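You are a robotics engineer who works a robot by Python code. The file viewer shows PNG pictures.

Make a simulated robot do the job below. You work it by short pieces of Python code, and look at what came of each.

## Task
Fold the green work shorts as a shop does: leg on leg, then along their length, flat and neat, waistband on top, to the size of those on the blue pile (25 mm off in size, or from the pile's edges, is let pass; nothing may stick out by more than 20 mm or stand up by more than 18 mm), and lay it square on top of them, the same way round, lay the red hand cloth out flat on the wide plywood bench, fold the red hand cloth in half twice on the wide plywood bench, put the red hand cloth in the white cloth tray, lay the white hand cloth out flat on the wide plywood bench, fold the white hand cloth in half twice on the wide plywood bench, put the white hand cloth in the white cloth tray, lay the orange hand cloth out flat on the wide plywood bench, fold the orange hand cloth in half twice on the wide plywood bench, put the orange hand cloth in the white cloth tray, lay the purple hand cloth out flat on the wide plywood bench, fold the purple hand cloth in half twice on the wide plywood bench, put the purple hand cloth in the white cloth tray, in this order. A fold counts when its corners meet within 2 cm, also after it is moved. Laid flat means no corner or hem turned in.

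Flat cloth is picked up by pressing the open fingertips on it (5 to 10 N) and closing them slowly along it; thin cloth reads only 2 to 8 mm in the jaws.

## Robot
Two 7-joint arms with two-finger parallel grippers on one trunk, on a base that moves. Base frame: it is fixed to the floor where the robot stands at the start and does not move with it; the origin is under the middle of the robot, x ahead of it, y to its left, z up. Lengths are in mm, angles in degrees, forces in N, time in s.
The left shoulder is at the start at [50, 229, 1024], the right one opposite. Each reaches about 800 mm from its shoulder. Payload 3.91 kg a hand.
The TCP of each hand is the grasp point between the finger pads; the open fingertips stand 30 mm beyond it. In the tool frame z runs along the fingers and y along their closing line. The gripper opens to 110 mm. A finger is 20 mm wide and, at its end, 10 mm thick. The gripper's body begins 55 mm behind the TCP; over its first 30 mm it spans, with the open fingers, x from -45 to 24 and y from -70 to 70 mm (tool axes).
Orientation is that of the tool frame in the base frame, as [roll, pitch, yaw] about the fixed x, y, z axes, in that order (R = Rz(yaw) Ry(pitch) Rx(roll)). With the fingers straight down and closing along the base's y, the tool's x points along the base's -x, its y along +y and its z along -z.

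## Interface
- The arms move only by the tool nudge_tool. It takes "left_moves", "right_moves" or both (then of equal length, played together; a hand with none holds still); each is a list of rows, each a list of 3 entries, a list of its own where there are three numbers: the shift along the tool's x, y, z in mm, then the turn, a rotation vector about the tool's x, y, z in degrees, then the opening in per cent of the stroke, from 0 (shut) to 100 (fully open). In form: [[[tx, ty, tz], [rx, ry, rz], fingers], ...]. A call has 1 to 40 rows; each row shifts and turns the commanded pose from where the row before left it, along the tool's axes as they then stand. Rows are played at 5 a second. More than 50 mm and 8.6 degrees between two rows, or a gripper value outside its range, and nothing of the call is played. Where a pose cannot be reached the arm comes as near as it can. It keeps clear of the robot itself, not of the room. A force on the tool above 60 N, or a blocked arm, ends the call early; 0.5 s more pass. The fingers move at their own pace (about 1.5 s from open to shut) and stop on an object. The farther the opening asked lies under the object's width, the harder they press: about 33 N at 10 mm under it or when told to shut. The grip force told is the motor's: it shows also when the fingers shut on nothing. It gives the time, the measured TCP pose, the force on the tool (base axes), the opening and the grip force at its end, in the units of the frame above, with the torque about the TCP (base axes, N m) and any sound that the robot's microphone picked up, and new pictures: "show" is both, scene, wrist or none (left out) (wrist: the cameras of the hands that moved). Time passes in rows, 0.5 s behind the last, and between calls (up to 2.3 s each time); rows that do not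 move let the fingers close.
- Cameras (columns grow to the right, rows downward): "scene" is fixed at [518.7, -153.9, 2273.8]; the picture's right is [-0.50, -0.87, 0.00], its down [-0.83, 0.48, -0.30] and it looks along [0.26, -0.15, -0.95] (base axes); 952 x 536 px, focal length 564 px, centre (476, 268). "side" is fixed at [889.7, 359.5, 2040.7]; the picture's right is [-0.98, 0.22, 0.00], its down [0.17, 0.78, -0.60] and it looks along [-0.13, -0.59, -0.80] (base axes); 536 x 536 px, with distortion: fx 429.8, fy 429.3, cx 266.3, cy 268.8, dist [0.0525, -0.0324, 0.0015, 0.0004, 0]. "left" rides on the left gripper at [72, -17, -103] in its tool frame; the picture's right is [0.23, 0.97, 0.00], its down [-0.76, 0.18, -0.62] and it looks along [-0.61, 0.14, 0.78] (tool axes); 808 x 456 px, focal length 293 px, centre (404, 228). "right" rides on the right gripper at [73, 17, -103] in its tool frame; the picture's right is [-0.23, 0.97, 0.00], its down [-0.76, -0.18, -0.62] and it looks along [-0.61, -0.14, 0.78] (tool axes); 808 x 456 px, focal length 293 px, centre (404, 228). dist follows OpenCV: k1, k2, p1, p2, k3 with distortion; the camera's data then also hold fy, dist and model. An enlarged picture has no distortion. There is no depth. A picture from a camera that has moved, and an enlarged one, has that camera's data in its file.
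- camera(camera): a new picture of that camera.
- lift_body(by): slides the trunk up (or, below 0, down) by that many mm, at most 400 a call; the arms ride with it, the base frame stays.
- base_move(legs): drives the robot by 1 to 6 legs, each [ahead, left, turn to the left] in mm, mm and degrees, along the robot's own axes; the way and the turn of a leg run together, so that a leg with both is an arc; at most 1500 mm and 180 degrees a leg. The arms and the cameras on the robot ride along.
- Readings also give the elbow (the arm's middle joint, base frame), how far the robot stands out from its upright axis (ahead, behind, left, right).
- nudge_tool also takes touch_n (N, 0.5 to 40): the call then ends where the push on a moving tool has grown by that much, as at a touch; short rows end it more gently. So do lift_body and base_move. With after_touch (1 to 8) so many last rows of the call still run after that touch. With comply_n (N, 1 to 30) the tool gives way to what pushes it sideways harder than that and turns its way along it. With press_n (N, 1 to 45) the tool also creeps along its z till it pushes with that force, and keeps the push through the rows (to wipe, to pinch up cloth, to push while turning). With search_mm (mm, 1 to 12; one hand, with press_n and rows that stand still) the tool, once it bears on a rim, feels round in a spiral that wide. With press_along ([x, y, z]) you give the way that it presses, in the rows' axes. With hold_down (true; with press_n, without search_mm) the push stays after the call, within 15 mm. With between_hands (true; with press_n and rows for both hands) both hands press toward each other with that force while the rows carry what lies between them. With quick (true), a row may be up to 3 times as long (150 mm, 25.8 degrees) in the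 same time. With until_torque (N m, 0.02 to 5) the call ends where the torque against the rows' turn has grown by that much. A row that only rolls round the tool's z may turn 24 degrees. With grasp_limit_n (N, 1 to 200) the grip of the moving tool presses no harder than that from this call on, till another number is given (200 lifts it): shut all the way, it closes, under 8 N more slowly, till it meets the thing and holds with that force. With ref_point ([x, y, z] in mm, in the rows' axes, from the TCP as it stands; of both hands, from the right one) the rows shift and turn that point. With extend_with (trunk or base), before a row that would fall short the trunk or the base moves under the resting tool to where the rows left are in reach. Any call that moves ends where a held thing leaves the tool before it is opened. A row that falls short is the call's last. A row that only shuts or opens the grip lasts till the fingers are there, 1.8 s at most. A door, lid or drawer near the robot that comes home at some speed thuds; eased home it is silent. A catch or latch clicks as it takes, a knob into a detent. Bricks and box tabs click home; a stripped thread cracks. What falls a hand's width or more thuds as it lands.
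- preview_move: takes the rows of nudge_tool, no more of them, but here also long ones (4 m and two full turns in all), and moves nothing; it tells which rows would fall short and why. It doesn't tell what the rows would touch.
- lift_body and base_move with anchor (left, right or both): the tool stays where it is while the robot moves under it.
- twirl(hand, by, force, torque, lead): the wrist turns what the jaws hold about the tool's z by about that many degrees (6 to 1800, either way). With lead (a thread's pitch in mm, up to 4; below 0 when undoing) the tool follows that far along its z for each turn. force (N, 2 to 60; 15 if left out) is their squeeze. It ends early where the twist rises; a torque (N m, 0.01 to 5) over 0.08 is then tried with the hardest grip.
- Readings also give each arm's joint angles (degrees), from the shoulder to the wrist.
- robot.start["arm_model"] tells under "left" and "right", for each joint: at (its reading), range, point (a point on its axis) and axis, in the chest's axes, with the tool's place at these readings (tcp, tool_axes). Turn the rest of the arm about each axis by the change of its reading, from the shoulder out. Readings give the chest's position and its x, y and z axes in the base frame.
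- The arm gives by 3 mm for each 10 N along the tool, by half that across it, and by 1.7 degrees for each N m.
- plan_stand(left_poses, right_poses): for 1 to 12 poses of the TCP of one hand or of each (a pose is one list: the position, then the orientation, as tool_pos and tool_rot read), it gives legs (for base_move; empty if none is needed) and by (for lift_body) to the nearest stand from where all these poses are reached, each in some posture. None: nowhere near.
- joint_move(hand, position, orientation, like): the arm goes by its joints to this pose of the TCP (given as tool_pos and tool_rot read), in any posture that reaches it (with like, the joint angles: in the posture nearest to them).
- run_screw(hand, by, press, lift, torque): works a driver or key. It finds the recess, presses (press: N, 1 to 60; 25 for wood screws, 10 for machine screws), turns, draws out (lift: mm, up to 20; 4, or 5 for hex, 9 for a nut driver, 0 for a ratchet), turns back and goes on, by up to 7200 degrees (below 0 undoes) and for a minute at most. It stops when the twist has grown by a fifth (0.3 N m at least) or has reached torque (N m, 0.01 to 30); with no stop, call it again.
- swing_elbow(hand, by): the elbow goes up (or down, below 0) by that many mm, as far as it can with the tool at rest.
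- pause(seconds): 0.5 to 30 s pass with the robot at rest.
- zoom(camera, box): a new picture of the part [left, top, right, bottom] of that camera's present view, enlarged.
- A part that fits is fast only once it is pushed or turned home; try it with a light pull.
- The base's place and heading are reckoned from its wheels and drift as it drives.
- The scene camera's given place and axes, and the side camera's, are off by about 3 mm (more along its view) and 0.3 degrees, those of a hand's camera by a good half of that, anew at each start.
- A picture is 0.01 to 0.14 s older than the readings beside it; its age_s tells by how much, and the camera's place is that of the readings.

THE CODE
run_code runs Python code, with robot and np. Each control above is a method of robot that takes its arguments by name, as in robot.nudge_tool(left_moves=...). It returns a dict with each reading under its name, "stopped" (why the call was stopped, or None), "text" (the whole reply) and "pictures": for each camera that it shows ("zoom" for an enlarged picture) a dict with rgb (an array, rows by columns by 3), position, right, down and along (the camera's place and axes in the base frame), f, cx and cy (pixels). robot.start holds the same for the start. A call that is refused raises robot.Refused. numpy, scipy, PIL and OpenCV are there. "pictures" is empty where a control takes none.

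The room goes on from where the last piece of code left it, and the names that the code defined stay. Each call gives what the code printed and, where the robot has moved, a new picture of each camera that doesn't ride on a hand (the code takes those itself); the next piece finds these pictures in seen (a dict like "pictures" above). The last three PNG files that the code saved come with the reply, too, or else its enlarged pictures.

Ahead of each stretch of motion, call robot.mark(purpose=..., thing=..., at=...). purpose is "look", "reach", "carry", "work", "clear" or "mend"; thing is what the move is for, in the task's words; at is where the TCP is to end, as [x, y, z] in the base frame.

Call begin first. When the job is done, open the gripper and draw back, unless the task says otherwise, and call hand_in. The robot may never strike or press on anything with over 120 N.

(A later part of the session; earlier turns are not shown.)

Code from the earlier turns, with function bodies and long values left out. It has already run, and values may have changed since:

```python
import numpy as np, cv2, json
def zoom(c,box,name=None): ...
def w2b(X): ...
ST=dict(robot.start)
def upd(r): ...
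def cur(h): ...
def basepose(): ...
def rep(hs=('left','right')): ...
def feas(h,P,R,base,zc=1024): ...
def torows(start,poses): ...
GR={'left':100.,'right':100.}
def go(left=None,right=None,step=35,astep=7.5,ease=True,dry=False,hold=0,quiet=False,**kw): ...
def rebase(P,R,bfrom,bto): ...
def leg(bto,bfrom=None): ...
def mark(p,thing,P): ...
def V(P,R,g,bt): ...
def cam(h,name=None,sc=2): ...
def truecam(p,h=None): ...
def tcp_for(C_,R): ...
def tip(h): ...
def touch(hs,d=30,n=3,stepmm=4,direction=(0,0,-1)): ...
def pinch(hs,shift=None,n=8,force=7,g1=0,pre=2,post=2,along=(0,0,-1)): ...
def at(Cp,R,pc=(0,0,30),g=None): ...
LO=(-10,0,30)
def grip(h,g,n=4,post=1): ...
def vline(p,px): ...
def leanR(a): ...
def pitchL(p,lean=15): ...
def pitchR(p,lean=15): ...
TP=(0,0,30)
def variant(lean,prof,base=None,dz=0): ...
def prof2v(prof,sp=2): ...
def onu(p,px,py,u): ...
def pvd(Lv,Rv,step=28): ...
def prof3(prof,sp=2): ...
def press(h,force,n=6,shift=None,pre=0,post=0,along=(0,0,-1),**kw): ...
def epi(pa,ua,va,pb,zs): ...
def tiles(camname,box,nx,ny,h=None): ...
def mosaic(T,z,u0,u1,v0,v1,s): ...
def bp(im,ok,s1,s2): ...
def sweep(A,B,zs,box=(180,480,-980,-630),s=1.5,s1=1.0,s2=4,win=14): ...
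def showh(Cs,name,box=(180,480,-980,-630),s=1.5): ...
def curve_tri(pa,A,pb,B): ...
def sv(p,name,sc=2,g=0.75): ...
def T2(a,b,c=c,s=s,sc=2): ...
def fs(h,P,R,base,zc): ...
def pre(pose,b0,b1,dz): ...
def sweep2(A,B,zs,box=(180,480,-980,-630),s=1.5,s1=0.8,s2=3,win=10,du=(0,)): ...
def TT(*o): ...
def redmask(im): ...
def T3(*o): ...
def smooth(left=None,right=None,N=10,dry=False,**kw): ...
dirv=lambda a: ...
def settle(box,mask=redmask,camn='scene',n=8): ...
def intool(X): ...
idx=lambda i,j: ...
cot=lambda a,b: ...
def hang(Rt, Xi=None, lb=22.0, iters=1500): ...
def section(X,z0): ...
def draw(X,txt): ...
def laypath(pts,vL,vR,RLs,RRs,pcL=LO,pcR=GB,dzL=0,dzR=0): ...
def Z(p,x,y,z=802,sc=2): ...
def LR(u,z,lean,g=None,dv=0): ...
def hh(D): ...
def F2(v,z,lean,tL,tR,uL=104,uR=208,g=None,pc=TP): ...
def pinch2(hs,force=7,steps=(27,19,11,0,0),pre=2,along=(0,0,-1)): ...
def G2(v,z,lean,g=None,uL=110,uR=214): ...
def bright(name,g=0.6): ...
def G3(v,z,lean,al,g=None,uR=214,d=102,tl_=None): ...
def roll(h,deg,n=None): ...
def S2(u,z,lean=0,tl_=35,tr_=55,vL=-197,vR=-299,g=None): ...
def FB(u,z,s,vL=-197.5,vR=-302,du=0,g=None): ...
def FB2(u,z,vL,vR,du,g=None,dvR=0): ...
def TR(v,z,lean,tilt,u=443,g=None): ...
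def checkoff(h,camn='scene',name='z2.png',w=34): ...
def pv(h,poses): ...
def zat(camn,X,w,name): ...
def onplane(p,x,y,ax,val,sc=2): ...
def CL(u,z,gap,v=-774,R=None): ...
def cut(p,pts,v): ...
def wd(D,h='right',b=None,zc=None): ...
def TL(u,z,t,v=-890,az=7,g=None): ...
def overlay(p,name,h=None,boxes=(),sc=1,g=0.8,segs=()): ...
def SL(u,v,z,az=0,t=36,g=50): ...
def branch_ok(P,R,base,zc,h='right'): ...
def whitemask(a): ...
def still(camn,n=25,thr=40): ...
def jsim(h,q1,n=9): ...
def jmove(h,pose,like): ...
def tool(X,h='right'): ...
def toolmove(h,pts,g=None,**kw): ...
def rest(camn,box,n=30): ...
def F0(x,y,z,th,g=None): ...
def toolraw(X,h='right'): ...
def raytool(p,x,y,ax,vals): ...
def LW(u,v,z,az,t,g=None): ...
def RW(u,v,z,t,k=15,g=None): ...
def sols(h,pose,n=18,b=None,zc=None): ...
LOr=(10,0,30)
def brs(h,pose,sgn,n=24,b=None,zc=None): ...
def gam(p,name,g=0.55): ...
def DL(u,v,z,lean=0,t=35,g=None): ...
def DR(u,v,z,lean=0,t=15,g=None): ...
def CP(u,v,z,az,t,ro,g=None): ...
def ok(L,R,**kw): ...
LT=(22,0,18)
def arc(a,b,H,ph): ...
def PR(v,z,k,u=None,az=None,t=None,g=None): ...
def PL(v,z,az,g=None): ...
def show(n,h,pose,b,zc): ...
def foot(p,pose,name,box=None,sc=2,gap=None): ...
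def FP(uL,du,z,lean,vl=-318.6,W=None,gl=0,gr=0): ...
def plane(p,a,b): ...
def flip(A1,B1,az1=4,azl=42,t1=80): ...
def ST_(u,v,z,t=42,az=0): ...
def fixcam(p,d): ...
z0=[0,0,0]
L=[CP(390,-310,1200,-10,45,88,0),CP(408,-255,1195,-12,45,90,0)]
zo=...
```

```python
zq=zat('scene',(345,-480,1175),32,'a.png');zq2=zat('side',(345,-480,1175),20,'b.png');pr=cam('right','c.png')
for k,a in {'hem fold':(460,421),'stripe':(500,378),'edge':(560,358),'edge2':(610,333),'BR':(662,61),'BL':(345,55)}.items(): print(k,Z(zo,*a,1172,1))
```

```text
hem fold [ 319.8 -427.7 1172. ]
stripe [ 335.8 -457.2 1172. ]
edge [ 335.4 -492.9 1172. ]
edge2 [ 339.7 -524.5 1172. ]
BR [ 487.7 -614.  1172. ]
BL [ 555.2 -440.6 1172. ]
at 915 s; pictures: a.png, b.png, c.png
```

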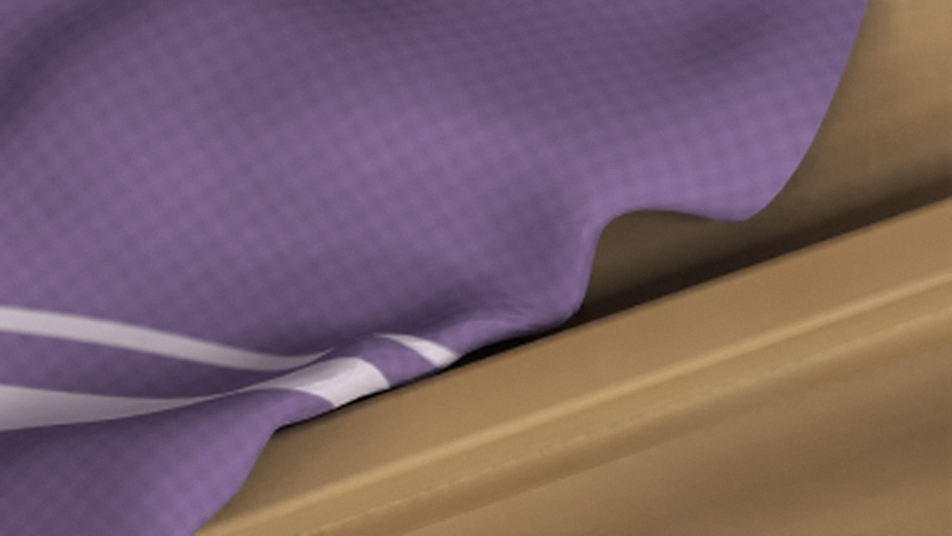

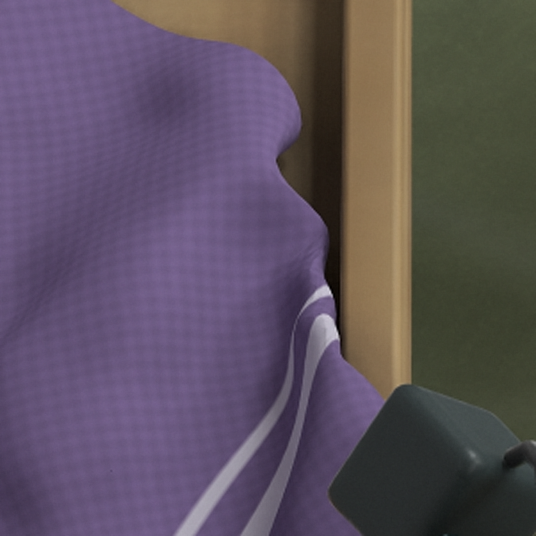

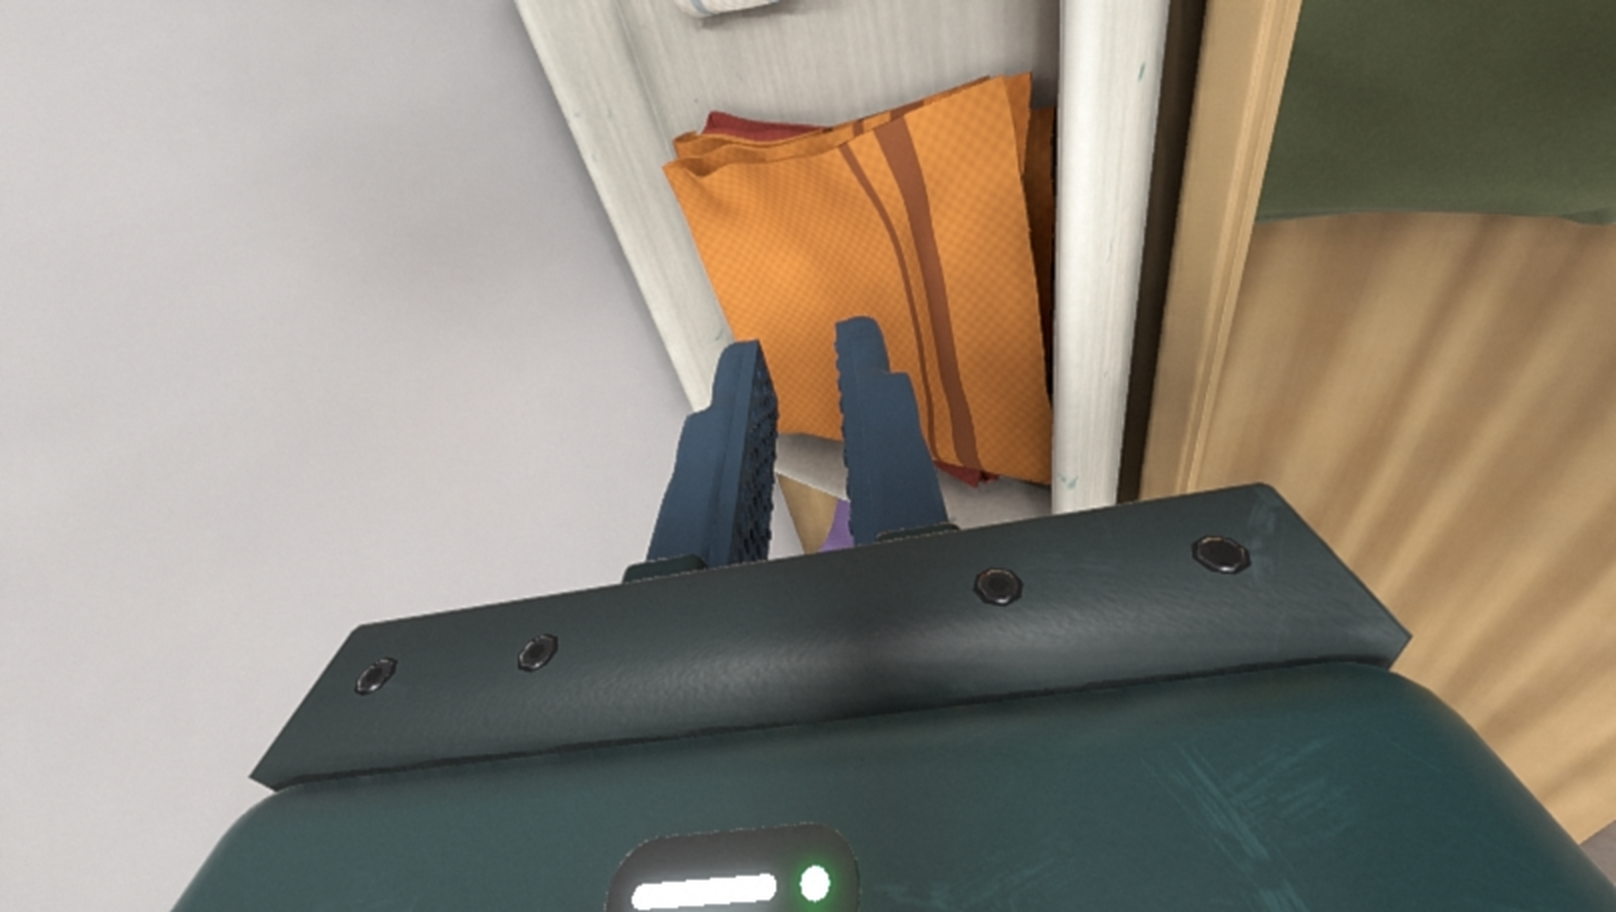

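```python
L=[CP(395,-285,1260,-12,50,90,0),CP(375,-330,1340,-12,58,90,0),CP(368,-352,1395,-12,62,90,0)]
if ok(L,None,step=22):
    mark('mend','purple hand cloth',L[-1][0]);go(L,None,step=22)
    zo=zoom('scene',[410,140,570,290]);gam(zo,'a.png',0.8)
    zo2=zoom('side',[135,195,255,315]);gam(zo2,'b.png',0.8);pl=cam('left','c.png')
```

```text
rows 12 {'left': {}}
every row is in reach
{"left joints allow a turn about the tool's z of": [130.0, -210.0]}
t 917.7 stopped None base [-256.1 -491.6    0.2] chest z 1278.5
  left [ 342.2 -347.9 1408.7] [-11.8  61.6  90. ] w 1.8 gf 33.0 F [-1.3 -0.  -1.6] q [ 138.   39. -116.   94.  -98.   48.  -38.] elb [ -35.  -83. 1462.]
at 918 s; pictures: scene, side, a.png, b.png, c.png
```

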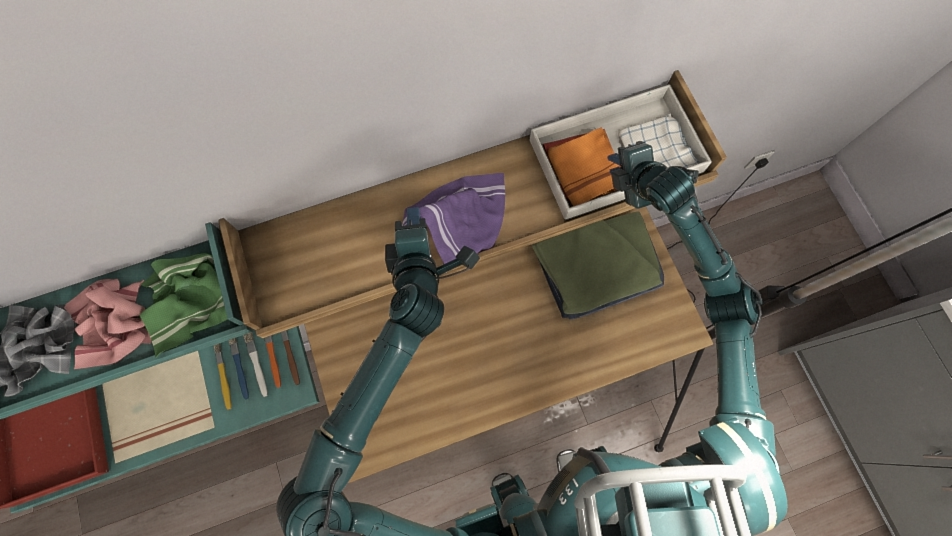

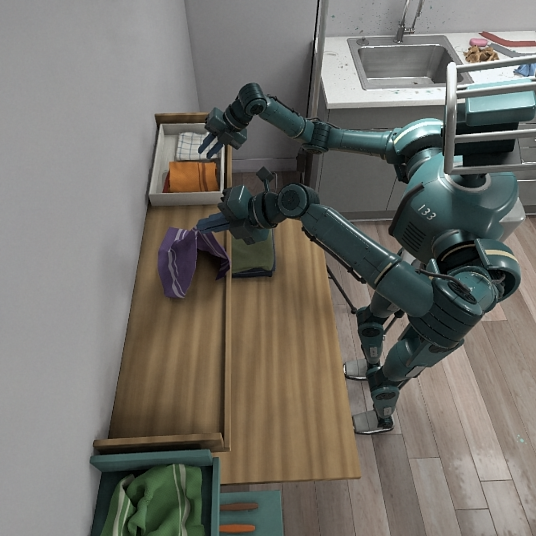

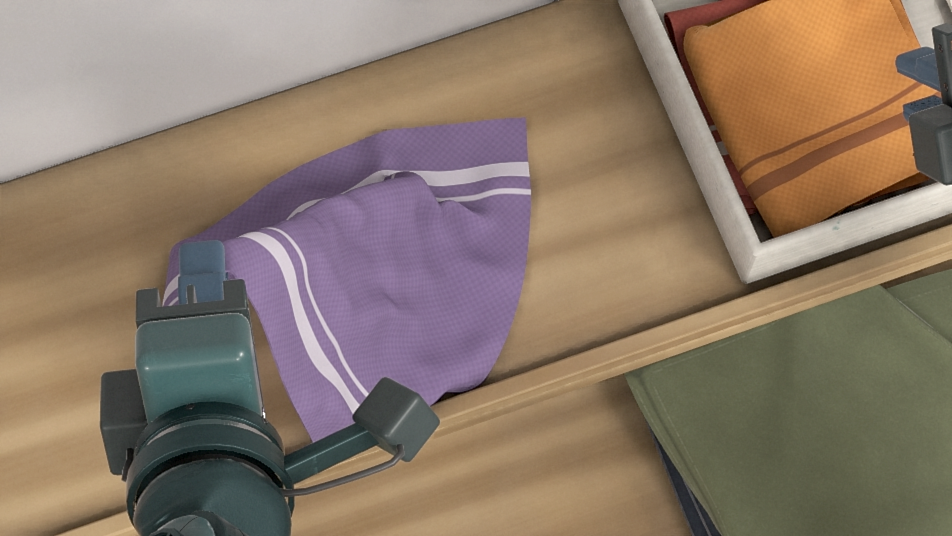

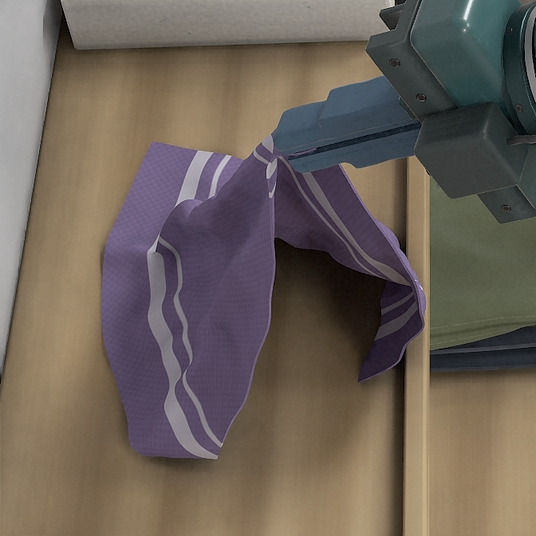

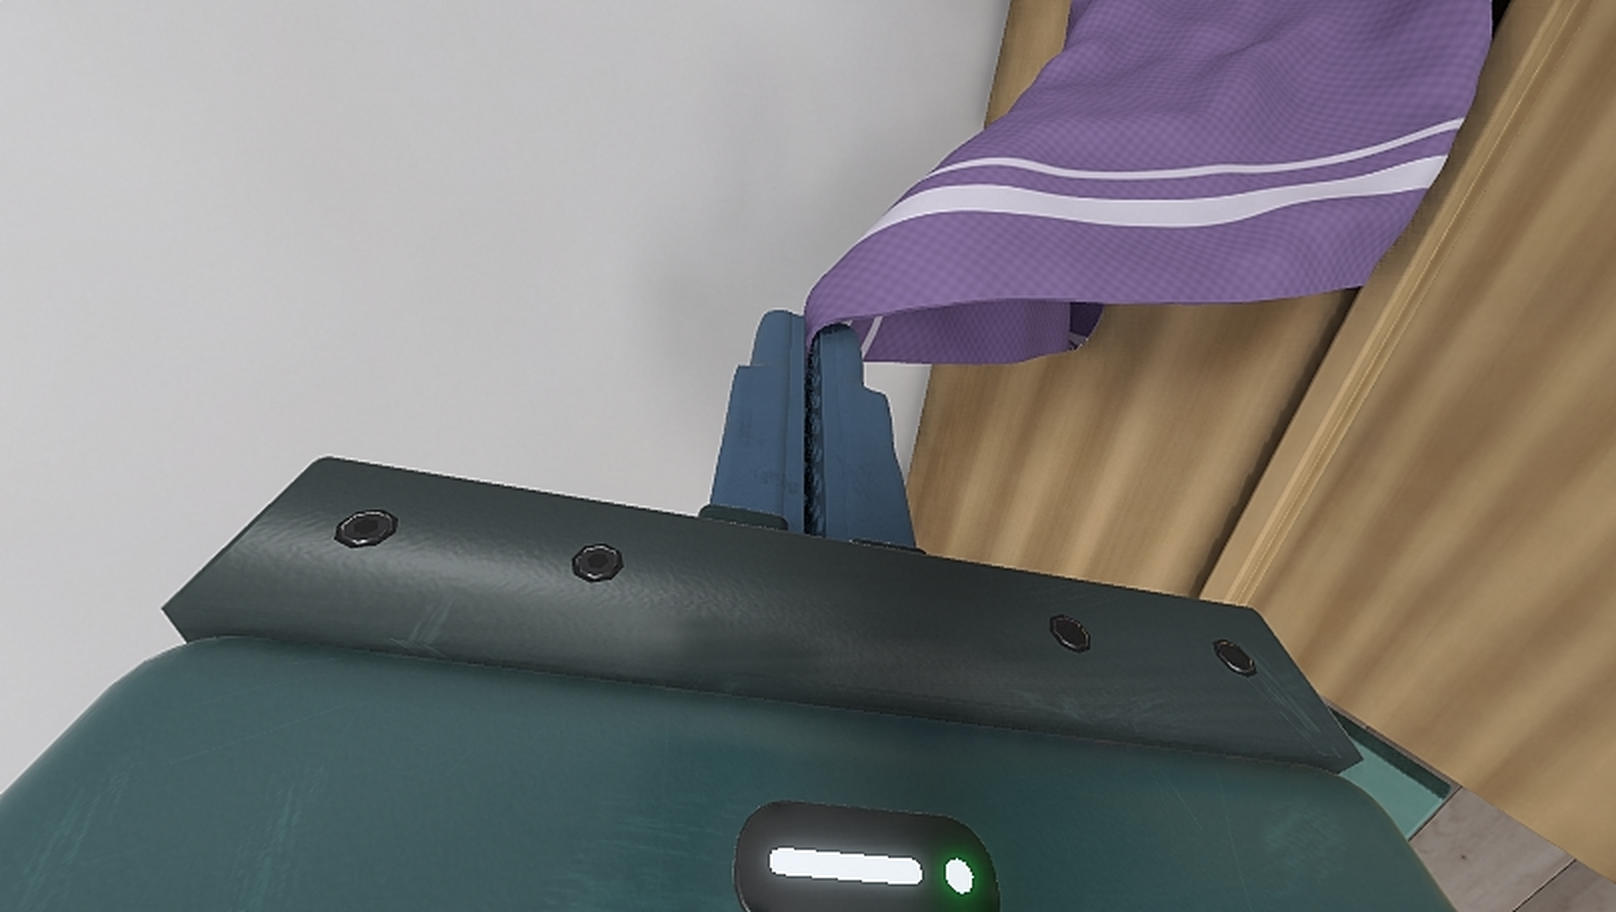

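```python
print(Z(zo2,358,382,1166,1),Z(zo2,358,382,1175,1),'BR',T3((zo,527,118,1),(zo2,155,143,1)))
L=[CP(368,-352,1425,-12,64,90,0),CP(385,-350,1440,-12,65,90,0),CP(425,-335,1425,-12,65,90,0)]
if ok(L,None,step=16):
    go(L,None,step=16)
    zo=zoom('scene',[390,130,550,290]);gam(zo,'a.png',0.8)
    zo2=zoom('side',[125,195,255,325]);gam(zo2,'b.png',0.8);pl=cam('left','c.png')
```

```text
[ 357.4 -389.3 1166. ] [ 356.4 -382.8 1175. ] BR (array([ 487.1, -576.8, 1166.6]), [0.4, 0.4])
rows 8 {'left': {}}
every row is in reach
{"left joints allow a turn about the tool's z of": [120.0, -220.0]}
t 919.9 stopped None base [-256.1 -491.6    0.2] chest z 1278.6
  left [ 398.8 -330.2 1438. ] [-11.6  65.   90.4] w 1.8 gf 32.8 F [-1.6  0.  -1.9] q [ 133.   34. -113.   78.  -94.   44.  -50.] elb [  -9. -101. 1453.]
at 920 s; pictures: scene, side, a.png, b.png, c.png
```

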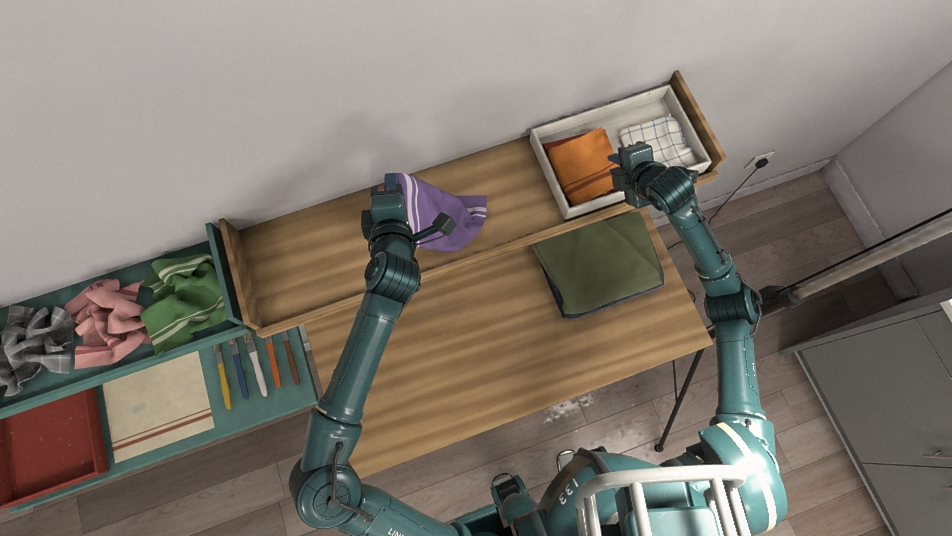

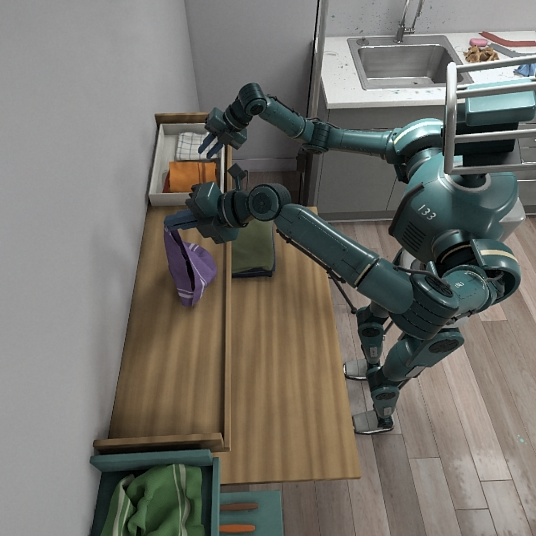

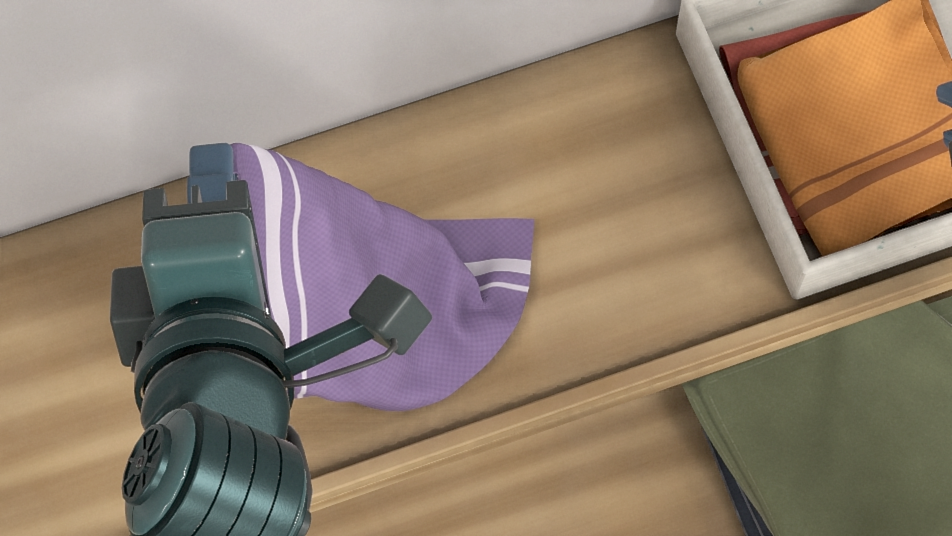

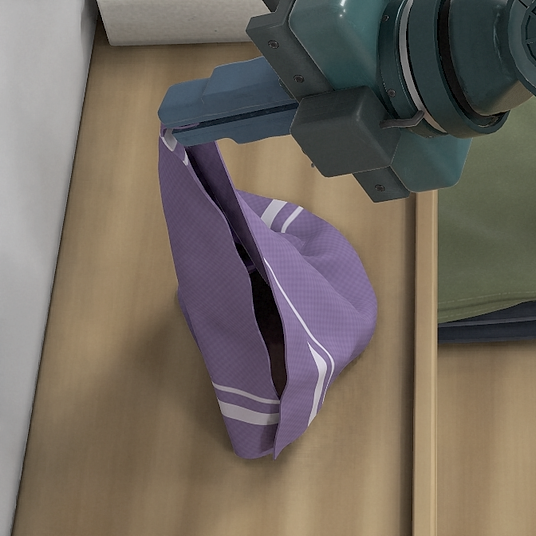

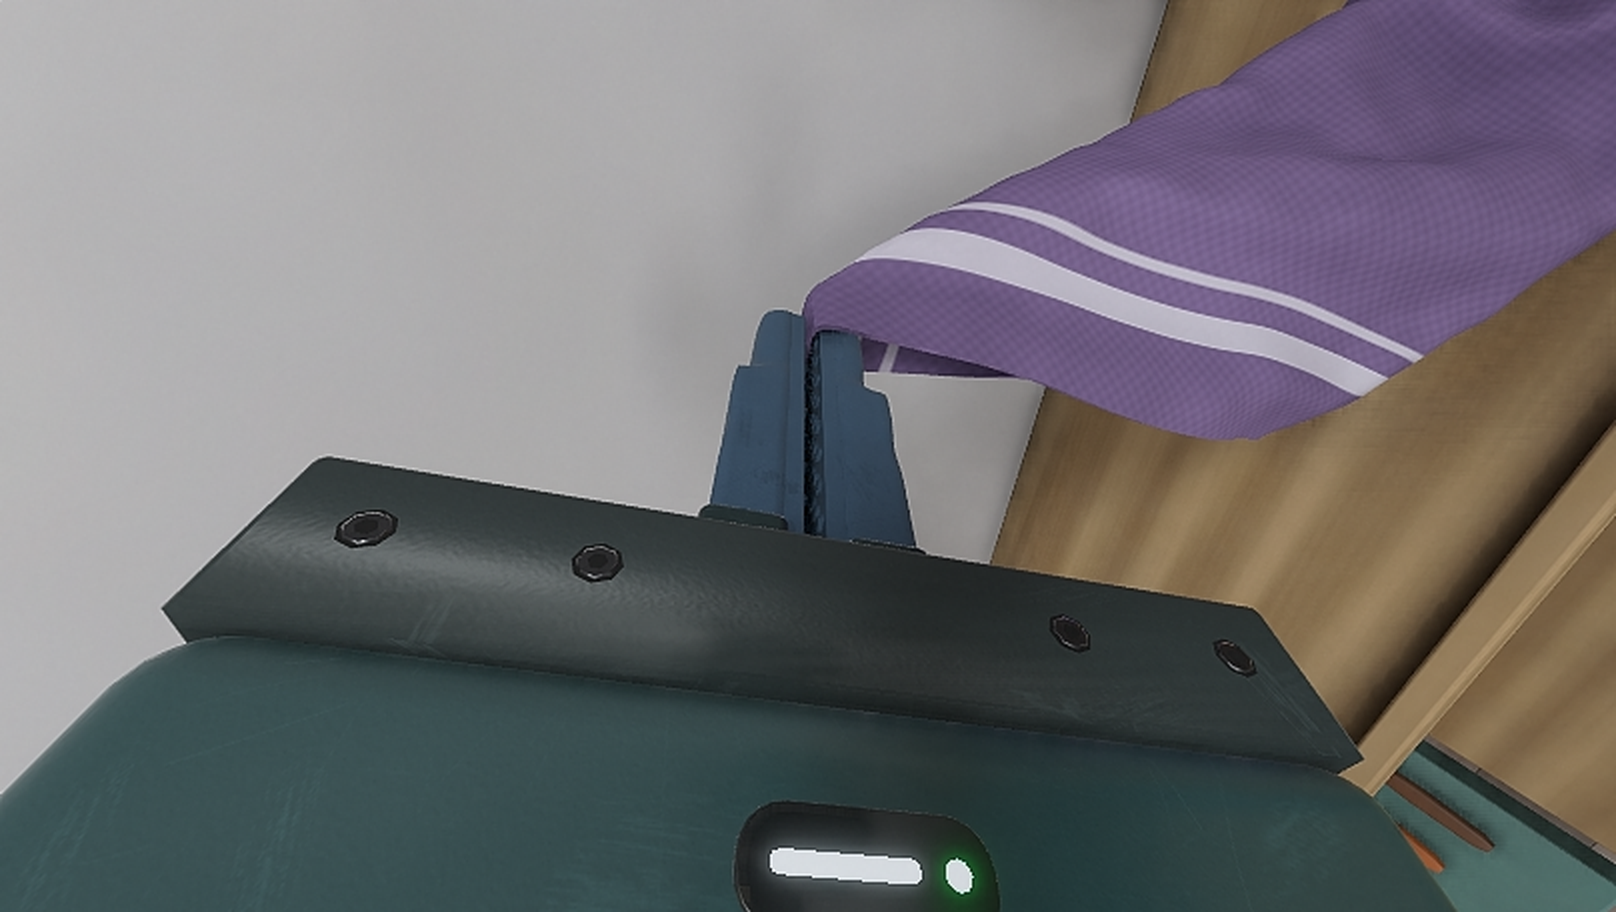

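```python
print(LO,LOr,LT,TP)
print(tip('left'),tip('right'))
```

```text
(-10, 0, 30) (10, 0, 30) (22, 0, 18) (0, 0, 30)
[ 425.4 -335.7 1425.3] [ 400.9 -762.  1253. ]
at 920 s; pictures: none, as the robot has not moved
```

```python
a=zoom('scene',[390,130,550,290],'a.png')
b=zoom('side',[125,165,285,325],'b.png')
c=cam('right','c.png')
```

```text
at 920 s; pictures: a.png, b.png, c.png
```

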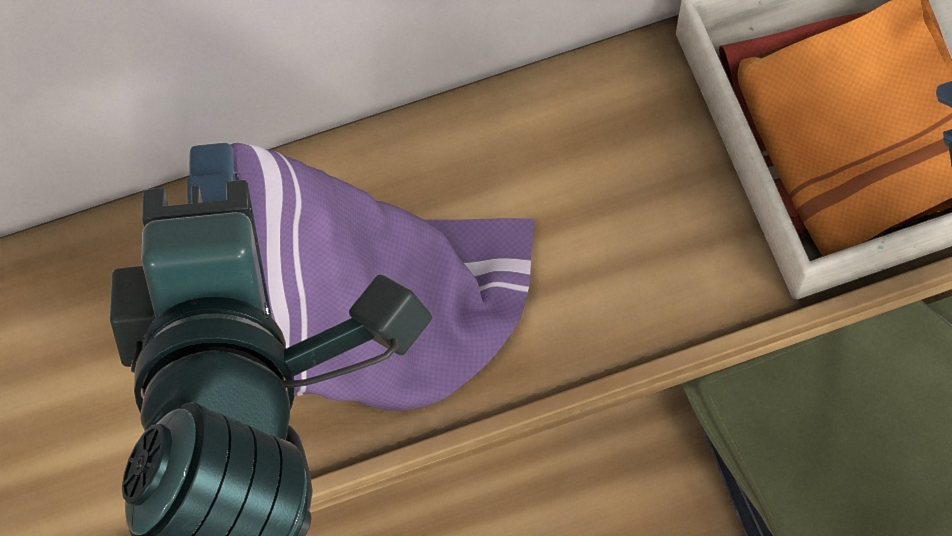

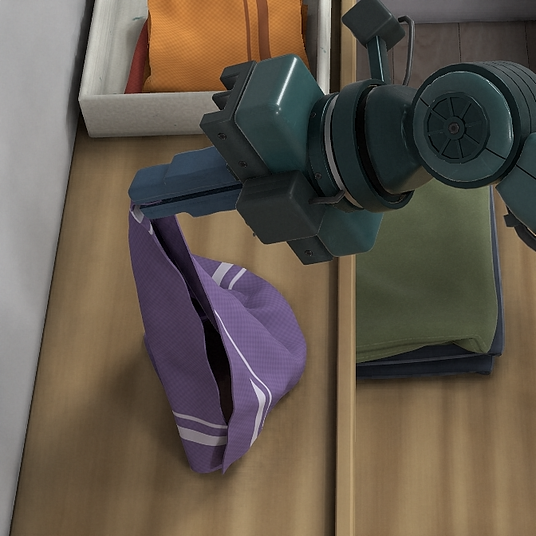

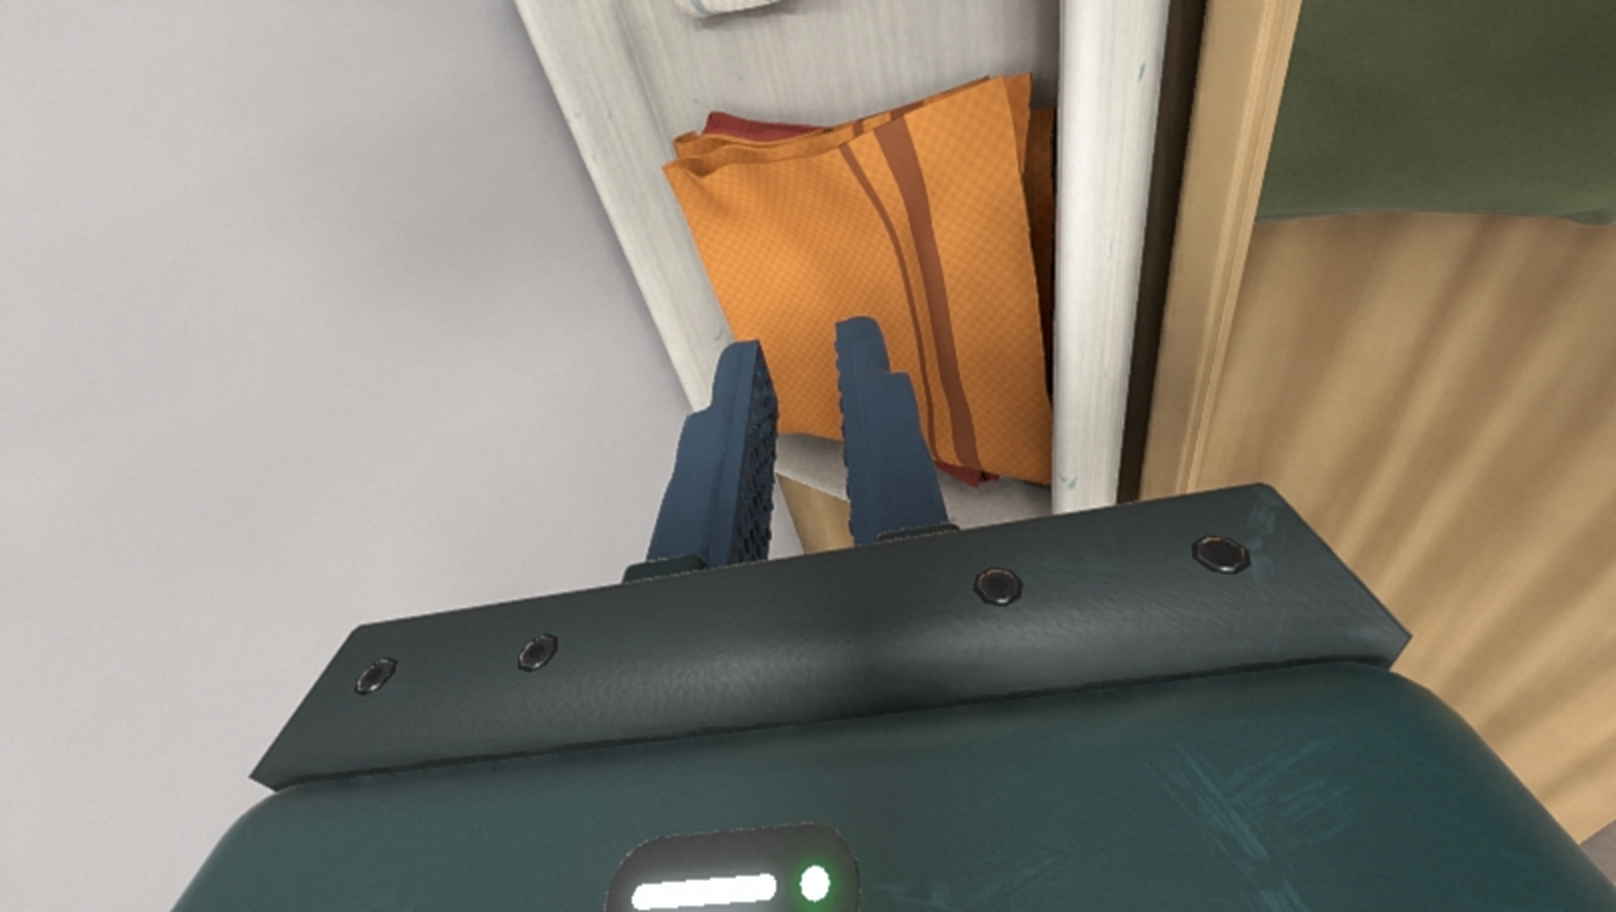

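```python
b=zoom('side',[160,255,230,325],'b.png')
c=cam('left','c.png')
a=zoom('scene',[420,190,490,260],'a.png')
print(seen['side']['position'], w2b(np.array(seen['side']['position'])), w2b(np.array(seen['scene']['position'])))
```

```text
[ 889.7  359.5 2040.7] [ 260.   242.4 2040.7] [ -17.3 -327.1 2273.8]
at 920 s; pictures: b.png, c.png, a.png
```

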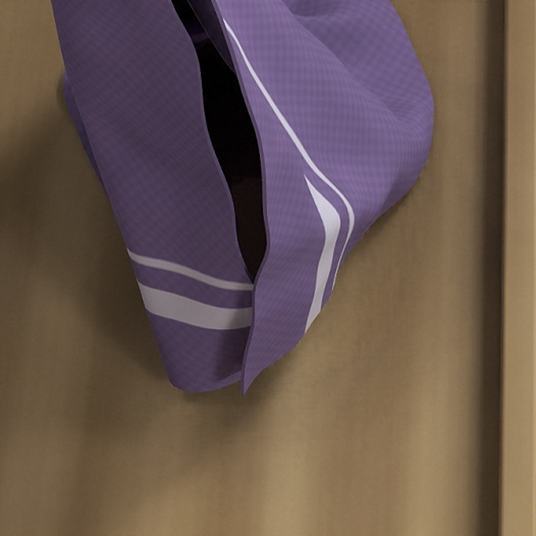

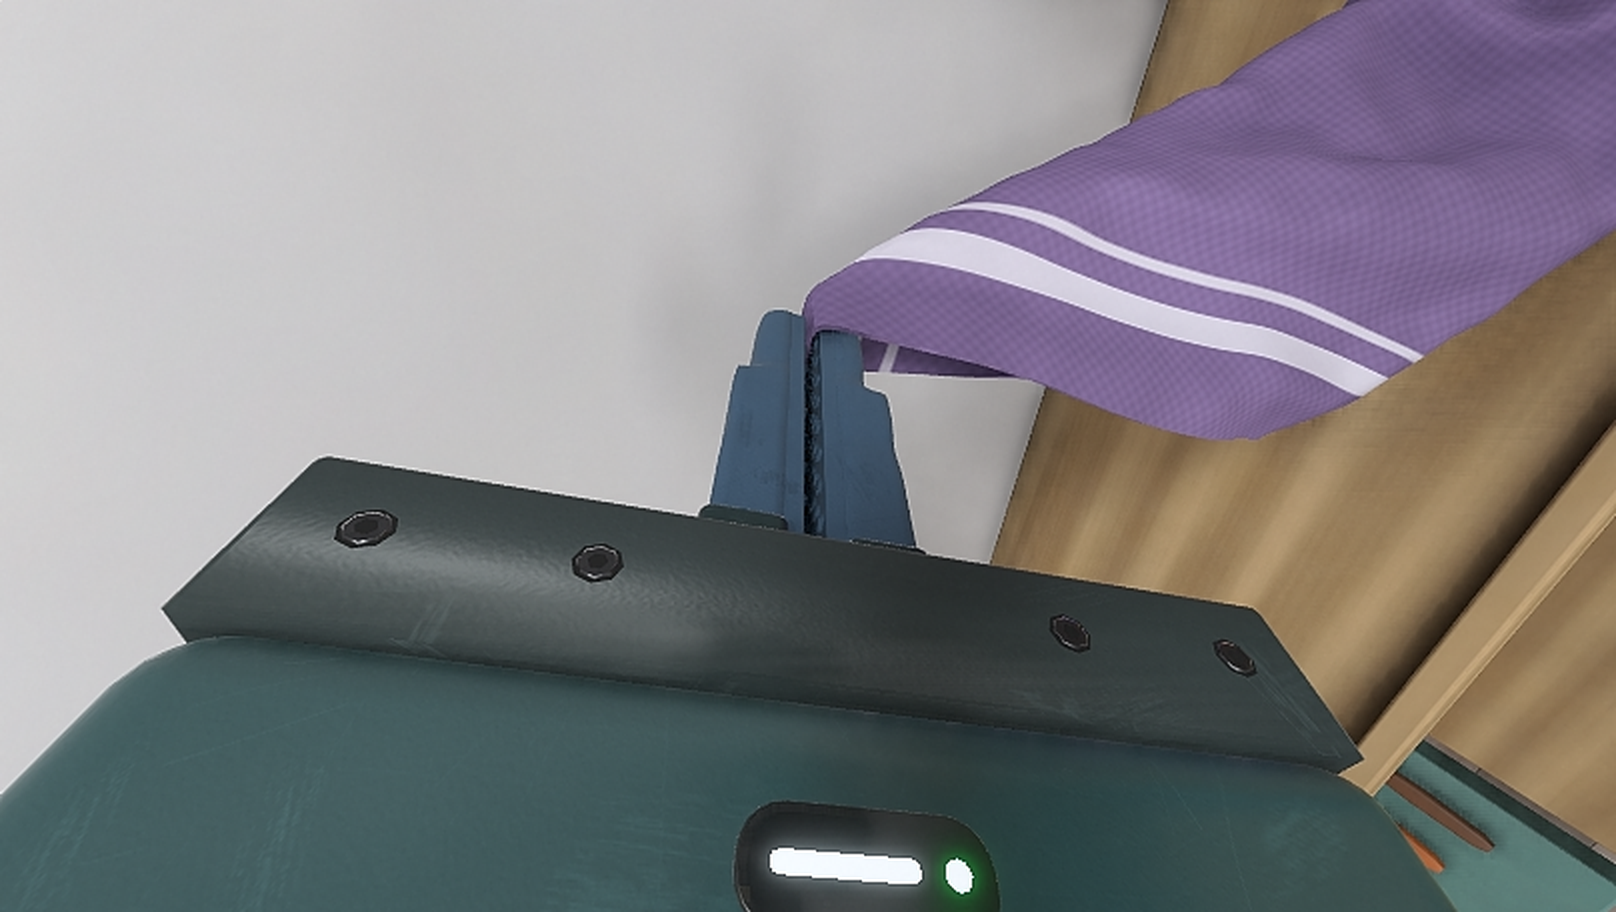

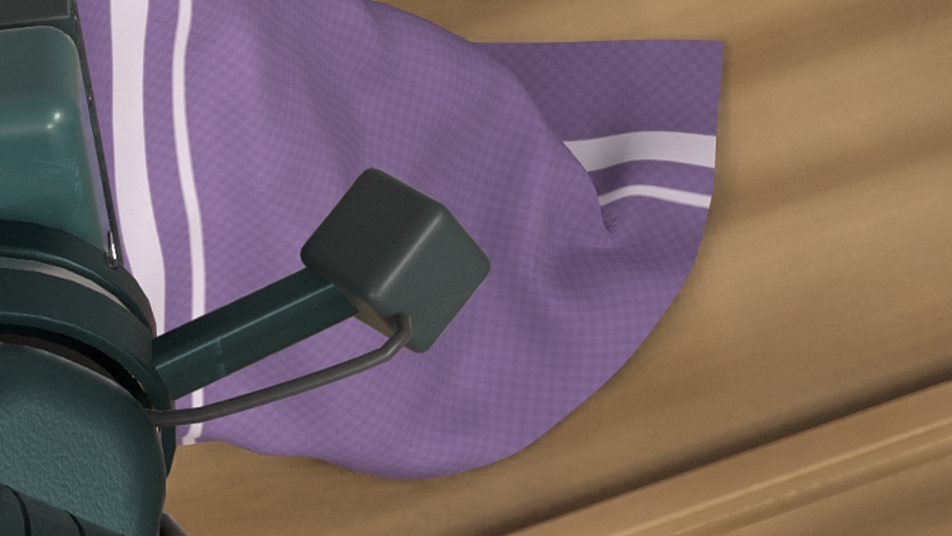

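```python
print('thin stripe end',T3((a,190,444,1),(b,333,288,1)))
for nm,xy in dict(tip=(245,397),e1=(305,335),e2=(333,288),e3=(420,195),e4=(435,120),BLh=(180,390),BLh2=(240,380)).items():
    print(nm,[Z(b,*xy,z=z,sc=1) for z in (1166,1180,1200)])
for xy in [(190,445),(300,457),(420,478),(600,395),(690,270),(722,42),(475,42)]:
    print(xy,Z(a,*xy,z=1167,sc=1))
# hem in left camera vs side camera
ct=truecam(c,'left')
print('thick stripe end, left cam', T3((ct,1375,388,2),(b,308,330,1)))
print('thin stripe end, left cam', T3((ct,1418,358,2),(b,333,288,1)), T3((ct,1418,358,2),(a,190,444,1)))
```

```text
thin stripe end (array([ 383.8, -345.9, 1178.5]), [0.2, 0.2])
tip [array([ 411.2, -314.4, 1166. ]), array([ 408.8, -305.5, 1180. ]), array([ 405.3, -292.8, 1200. ])]
e1 [array([ 393.5, -336.7, 1166. ]), array([ 391.4, -327.4, 1180. ]), array([ 388.3, -314.2, 1200. ])]
e2 [array([ 385.4, -354.3, 1166. ]), array([ 383.4, -344.7, 1180. ]), array([ 380.5, -331.1, 1200. ])]
e3 [array([ 358.5, -389.6, 1166. ]), array([ 356.9, -379.5, 1180. ]), array([ 354.6, -365.1, 1200. ])]
e4 [array([ 354.2, -420.1, 1166. ]), array([ 352.7, -409.5, 1180. ]), array([ 350.6, -394.4, 1200. ])]
BLh [array([ 431.7, -318. , 1166. ]), array([ 428.9, -309. , 1180. ]), array([ 425. , -296.2, 1200. ])]
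BLh2 [array([ 413.1, -320.8, 1166. ]), array([ 410.7, -311.8, 1180. ]), array([ 407.2, -298.9, 1200. ])]
(190, 445) [ 387.9 -346.  1167. ]
(300, 457) [ 374.4 -373.  1167. ]
(420, 478) [ 357.6 -401.6 1167. ]
(600, 395) [ 363.3 -455.5 1167. ]
(690, 270) [ 389.1 -491.2 1167. ]
(722, 42) [ 450.2 -523.4 1167. ]
(475, 42) [ 474.  -458.5 1167. ]
thick stripe end, left cam (array([ 389.6, -328.2, 1181.2]), [0.8, 0.8])
thin stripe end, left cam (array([ 382.6, -343.3, 1181.8]), [0.5, 0.5]) (array([ 377.9, -345.4, 1196.2]), [0.4, 0.4])
at 920 s; pictures: none, as the robot has not moved
```

```python
mark('carry','purple hand cloth',(260,-315,1438))
r=upd(robot.base_move(legs=[leg((-395,-476,0))]))
print(r['stopped'],basepose(),tip('left'),tip('right'))
r=upd(robot.pause(seconds=1.0)); rep(['left','right'])
a=zoom('scene',[370,170,570,330],'a.png')
b=zoom('side',[170,185,330,345],'b.png')
c=cam('left','c.png')
```

```text
None [-399.8 -475.    -0.1] [ 283.6 -321.4 1426. ] [ 257.6 -748.  1253.7]
t 923.4 stopped None base [-400.2 -475.    -0.1] chest z 1278.6
  left [ 257.5 -316.1 1437.8] [-11.8  65.   90.4] w 1.8 gf 32.8 F [-1.8 -0.  -1.8] q [ 133.   35. -113.   78.  -94.   44.  -50.] elb [-150.  -85. 1453.]
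  right [ 238.1 -747.9 1275.4] [-0.2 41.5 89.5] w 17.7 gf 0.0 F [-0.4 -0.8 -0.1] q [ 74.  30. -33.  83.  40. -97. -66.] elb [ -82. -850. 1217.]
at 924 s; pictures: scene, side, a.png, b.png, c.png
```

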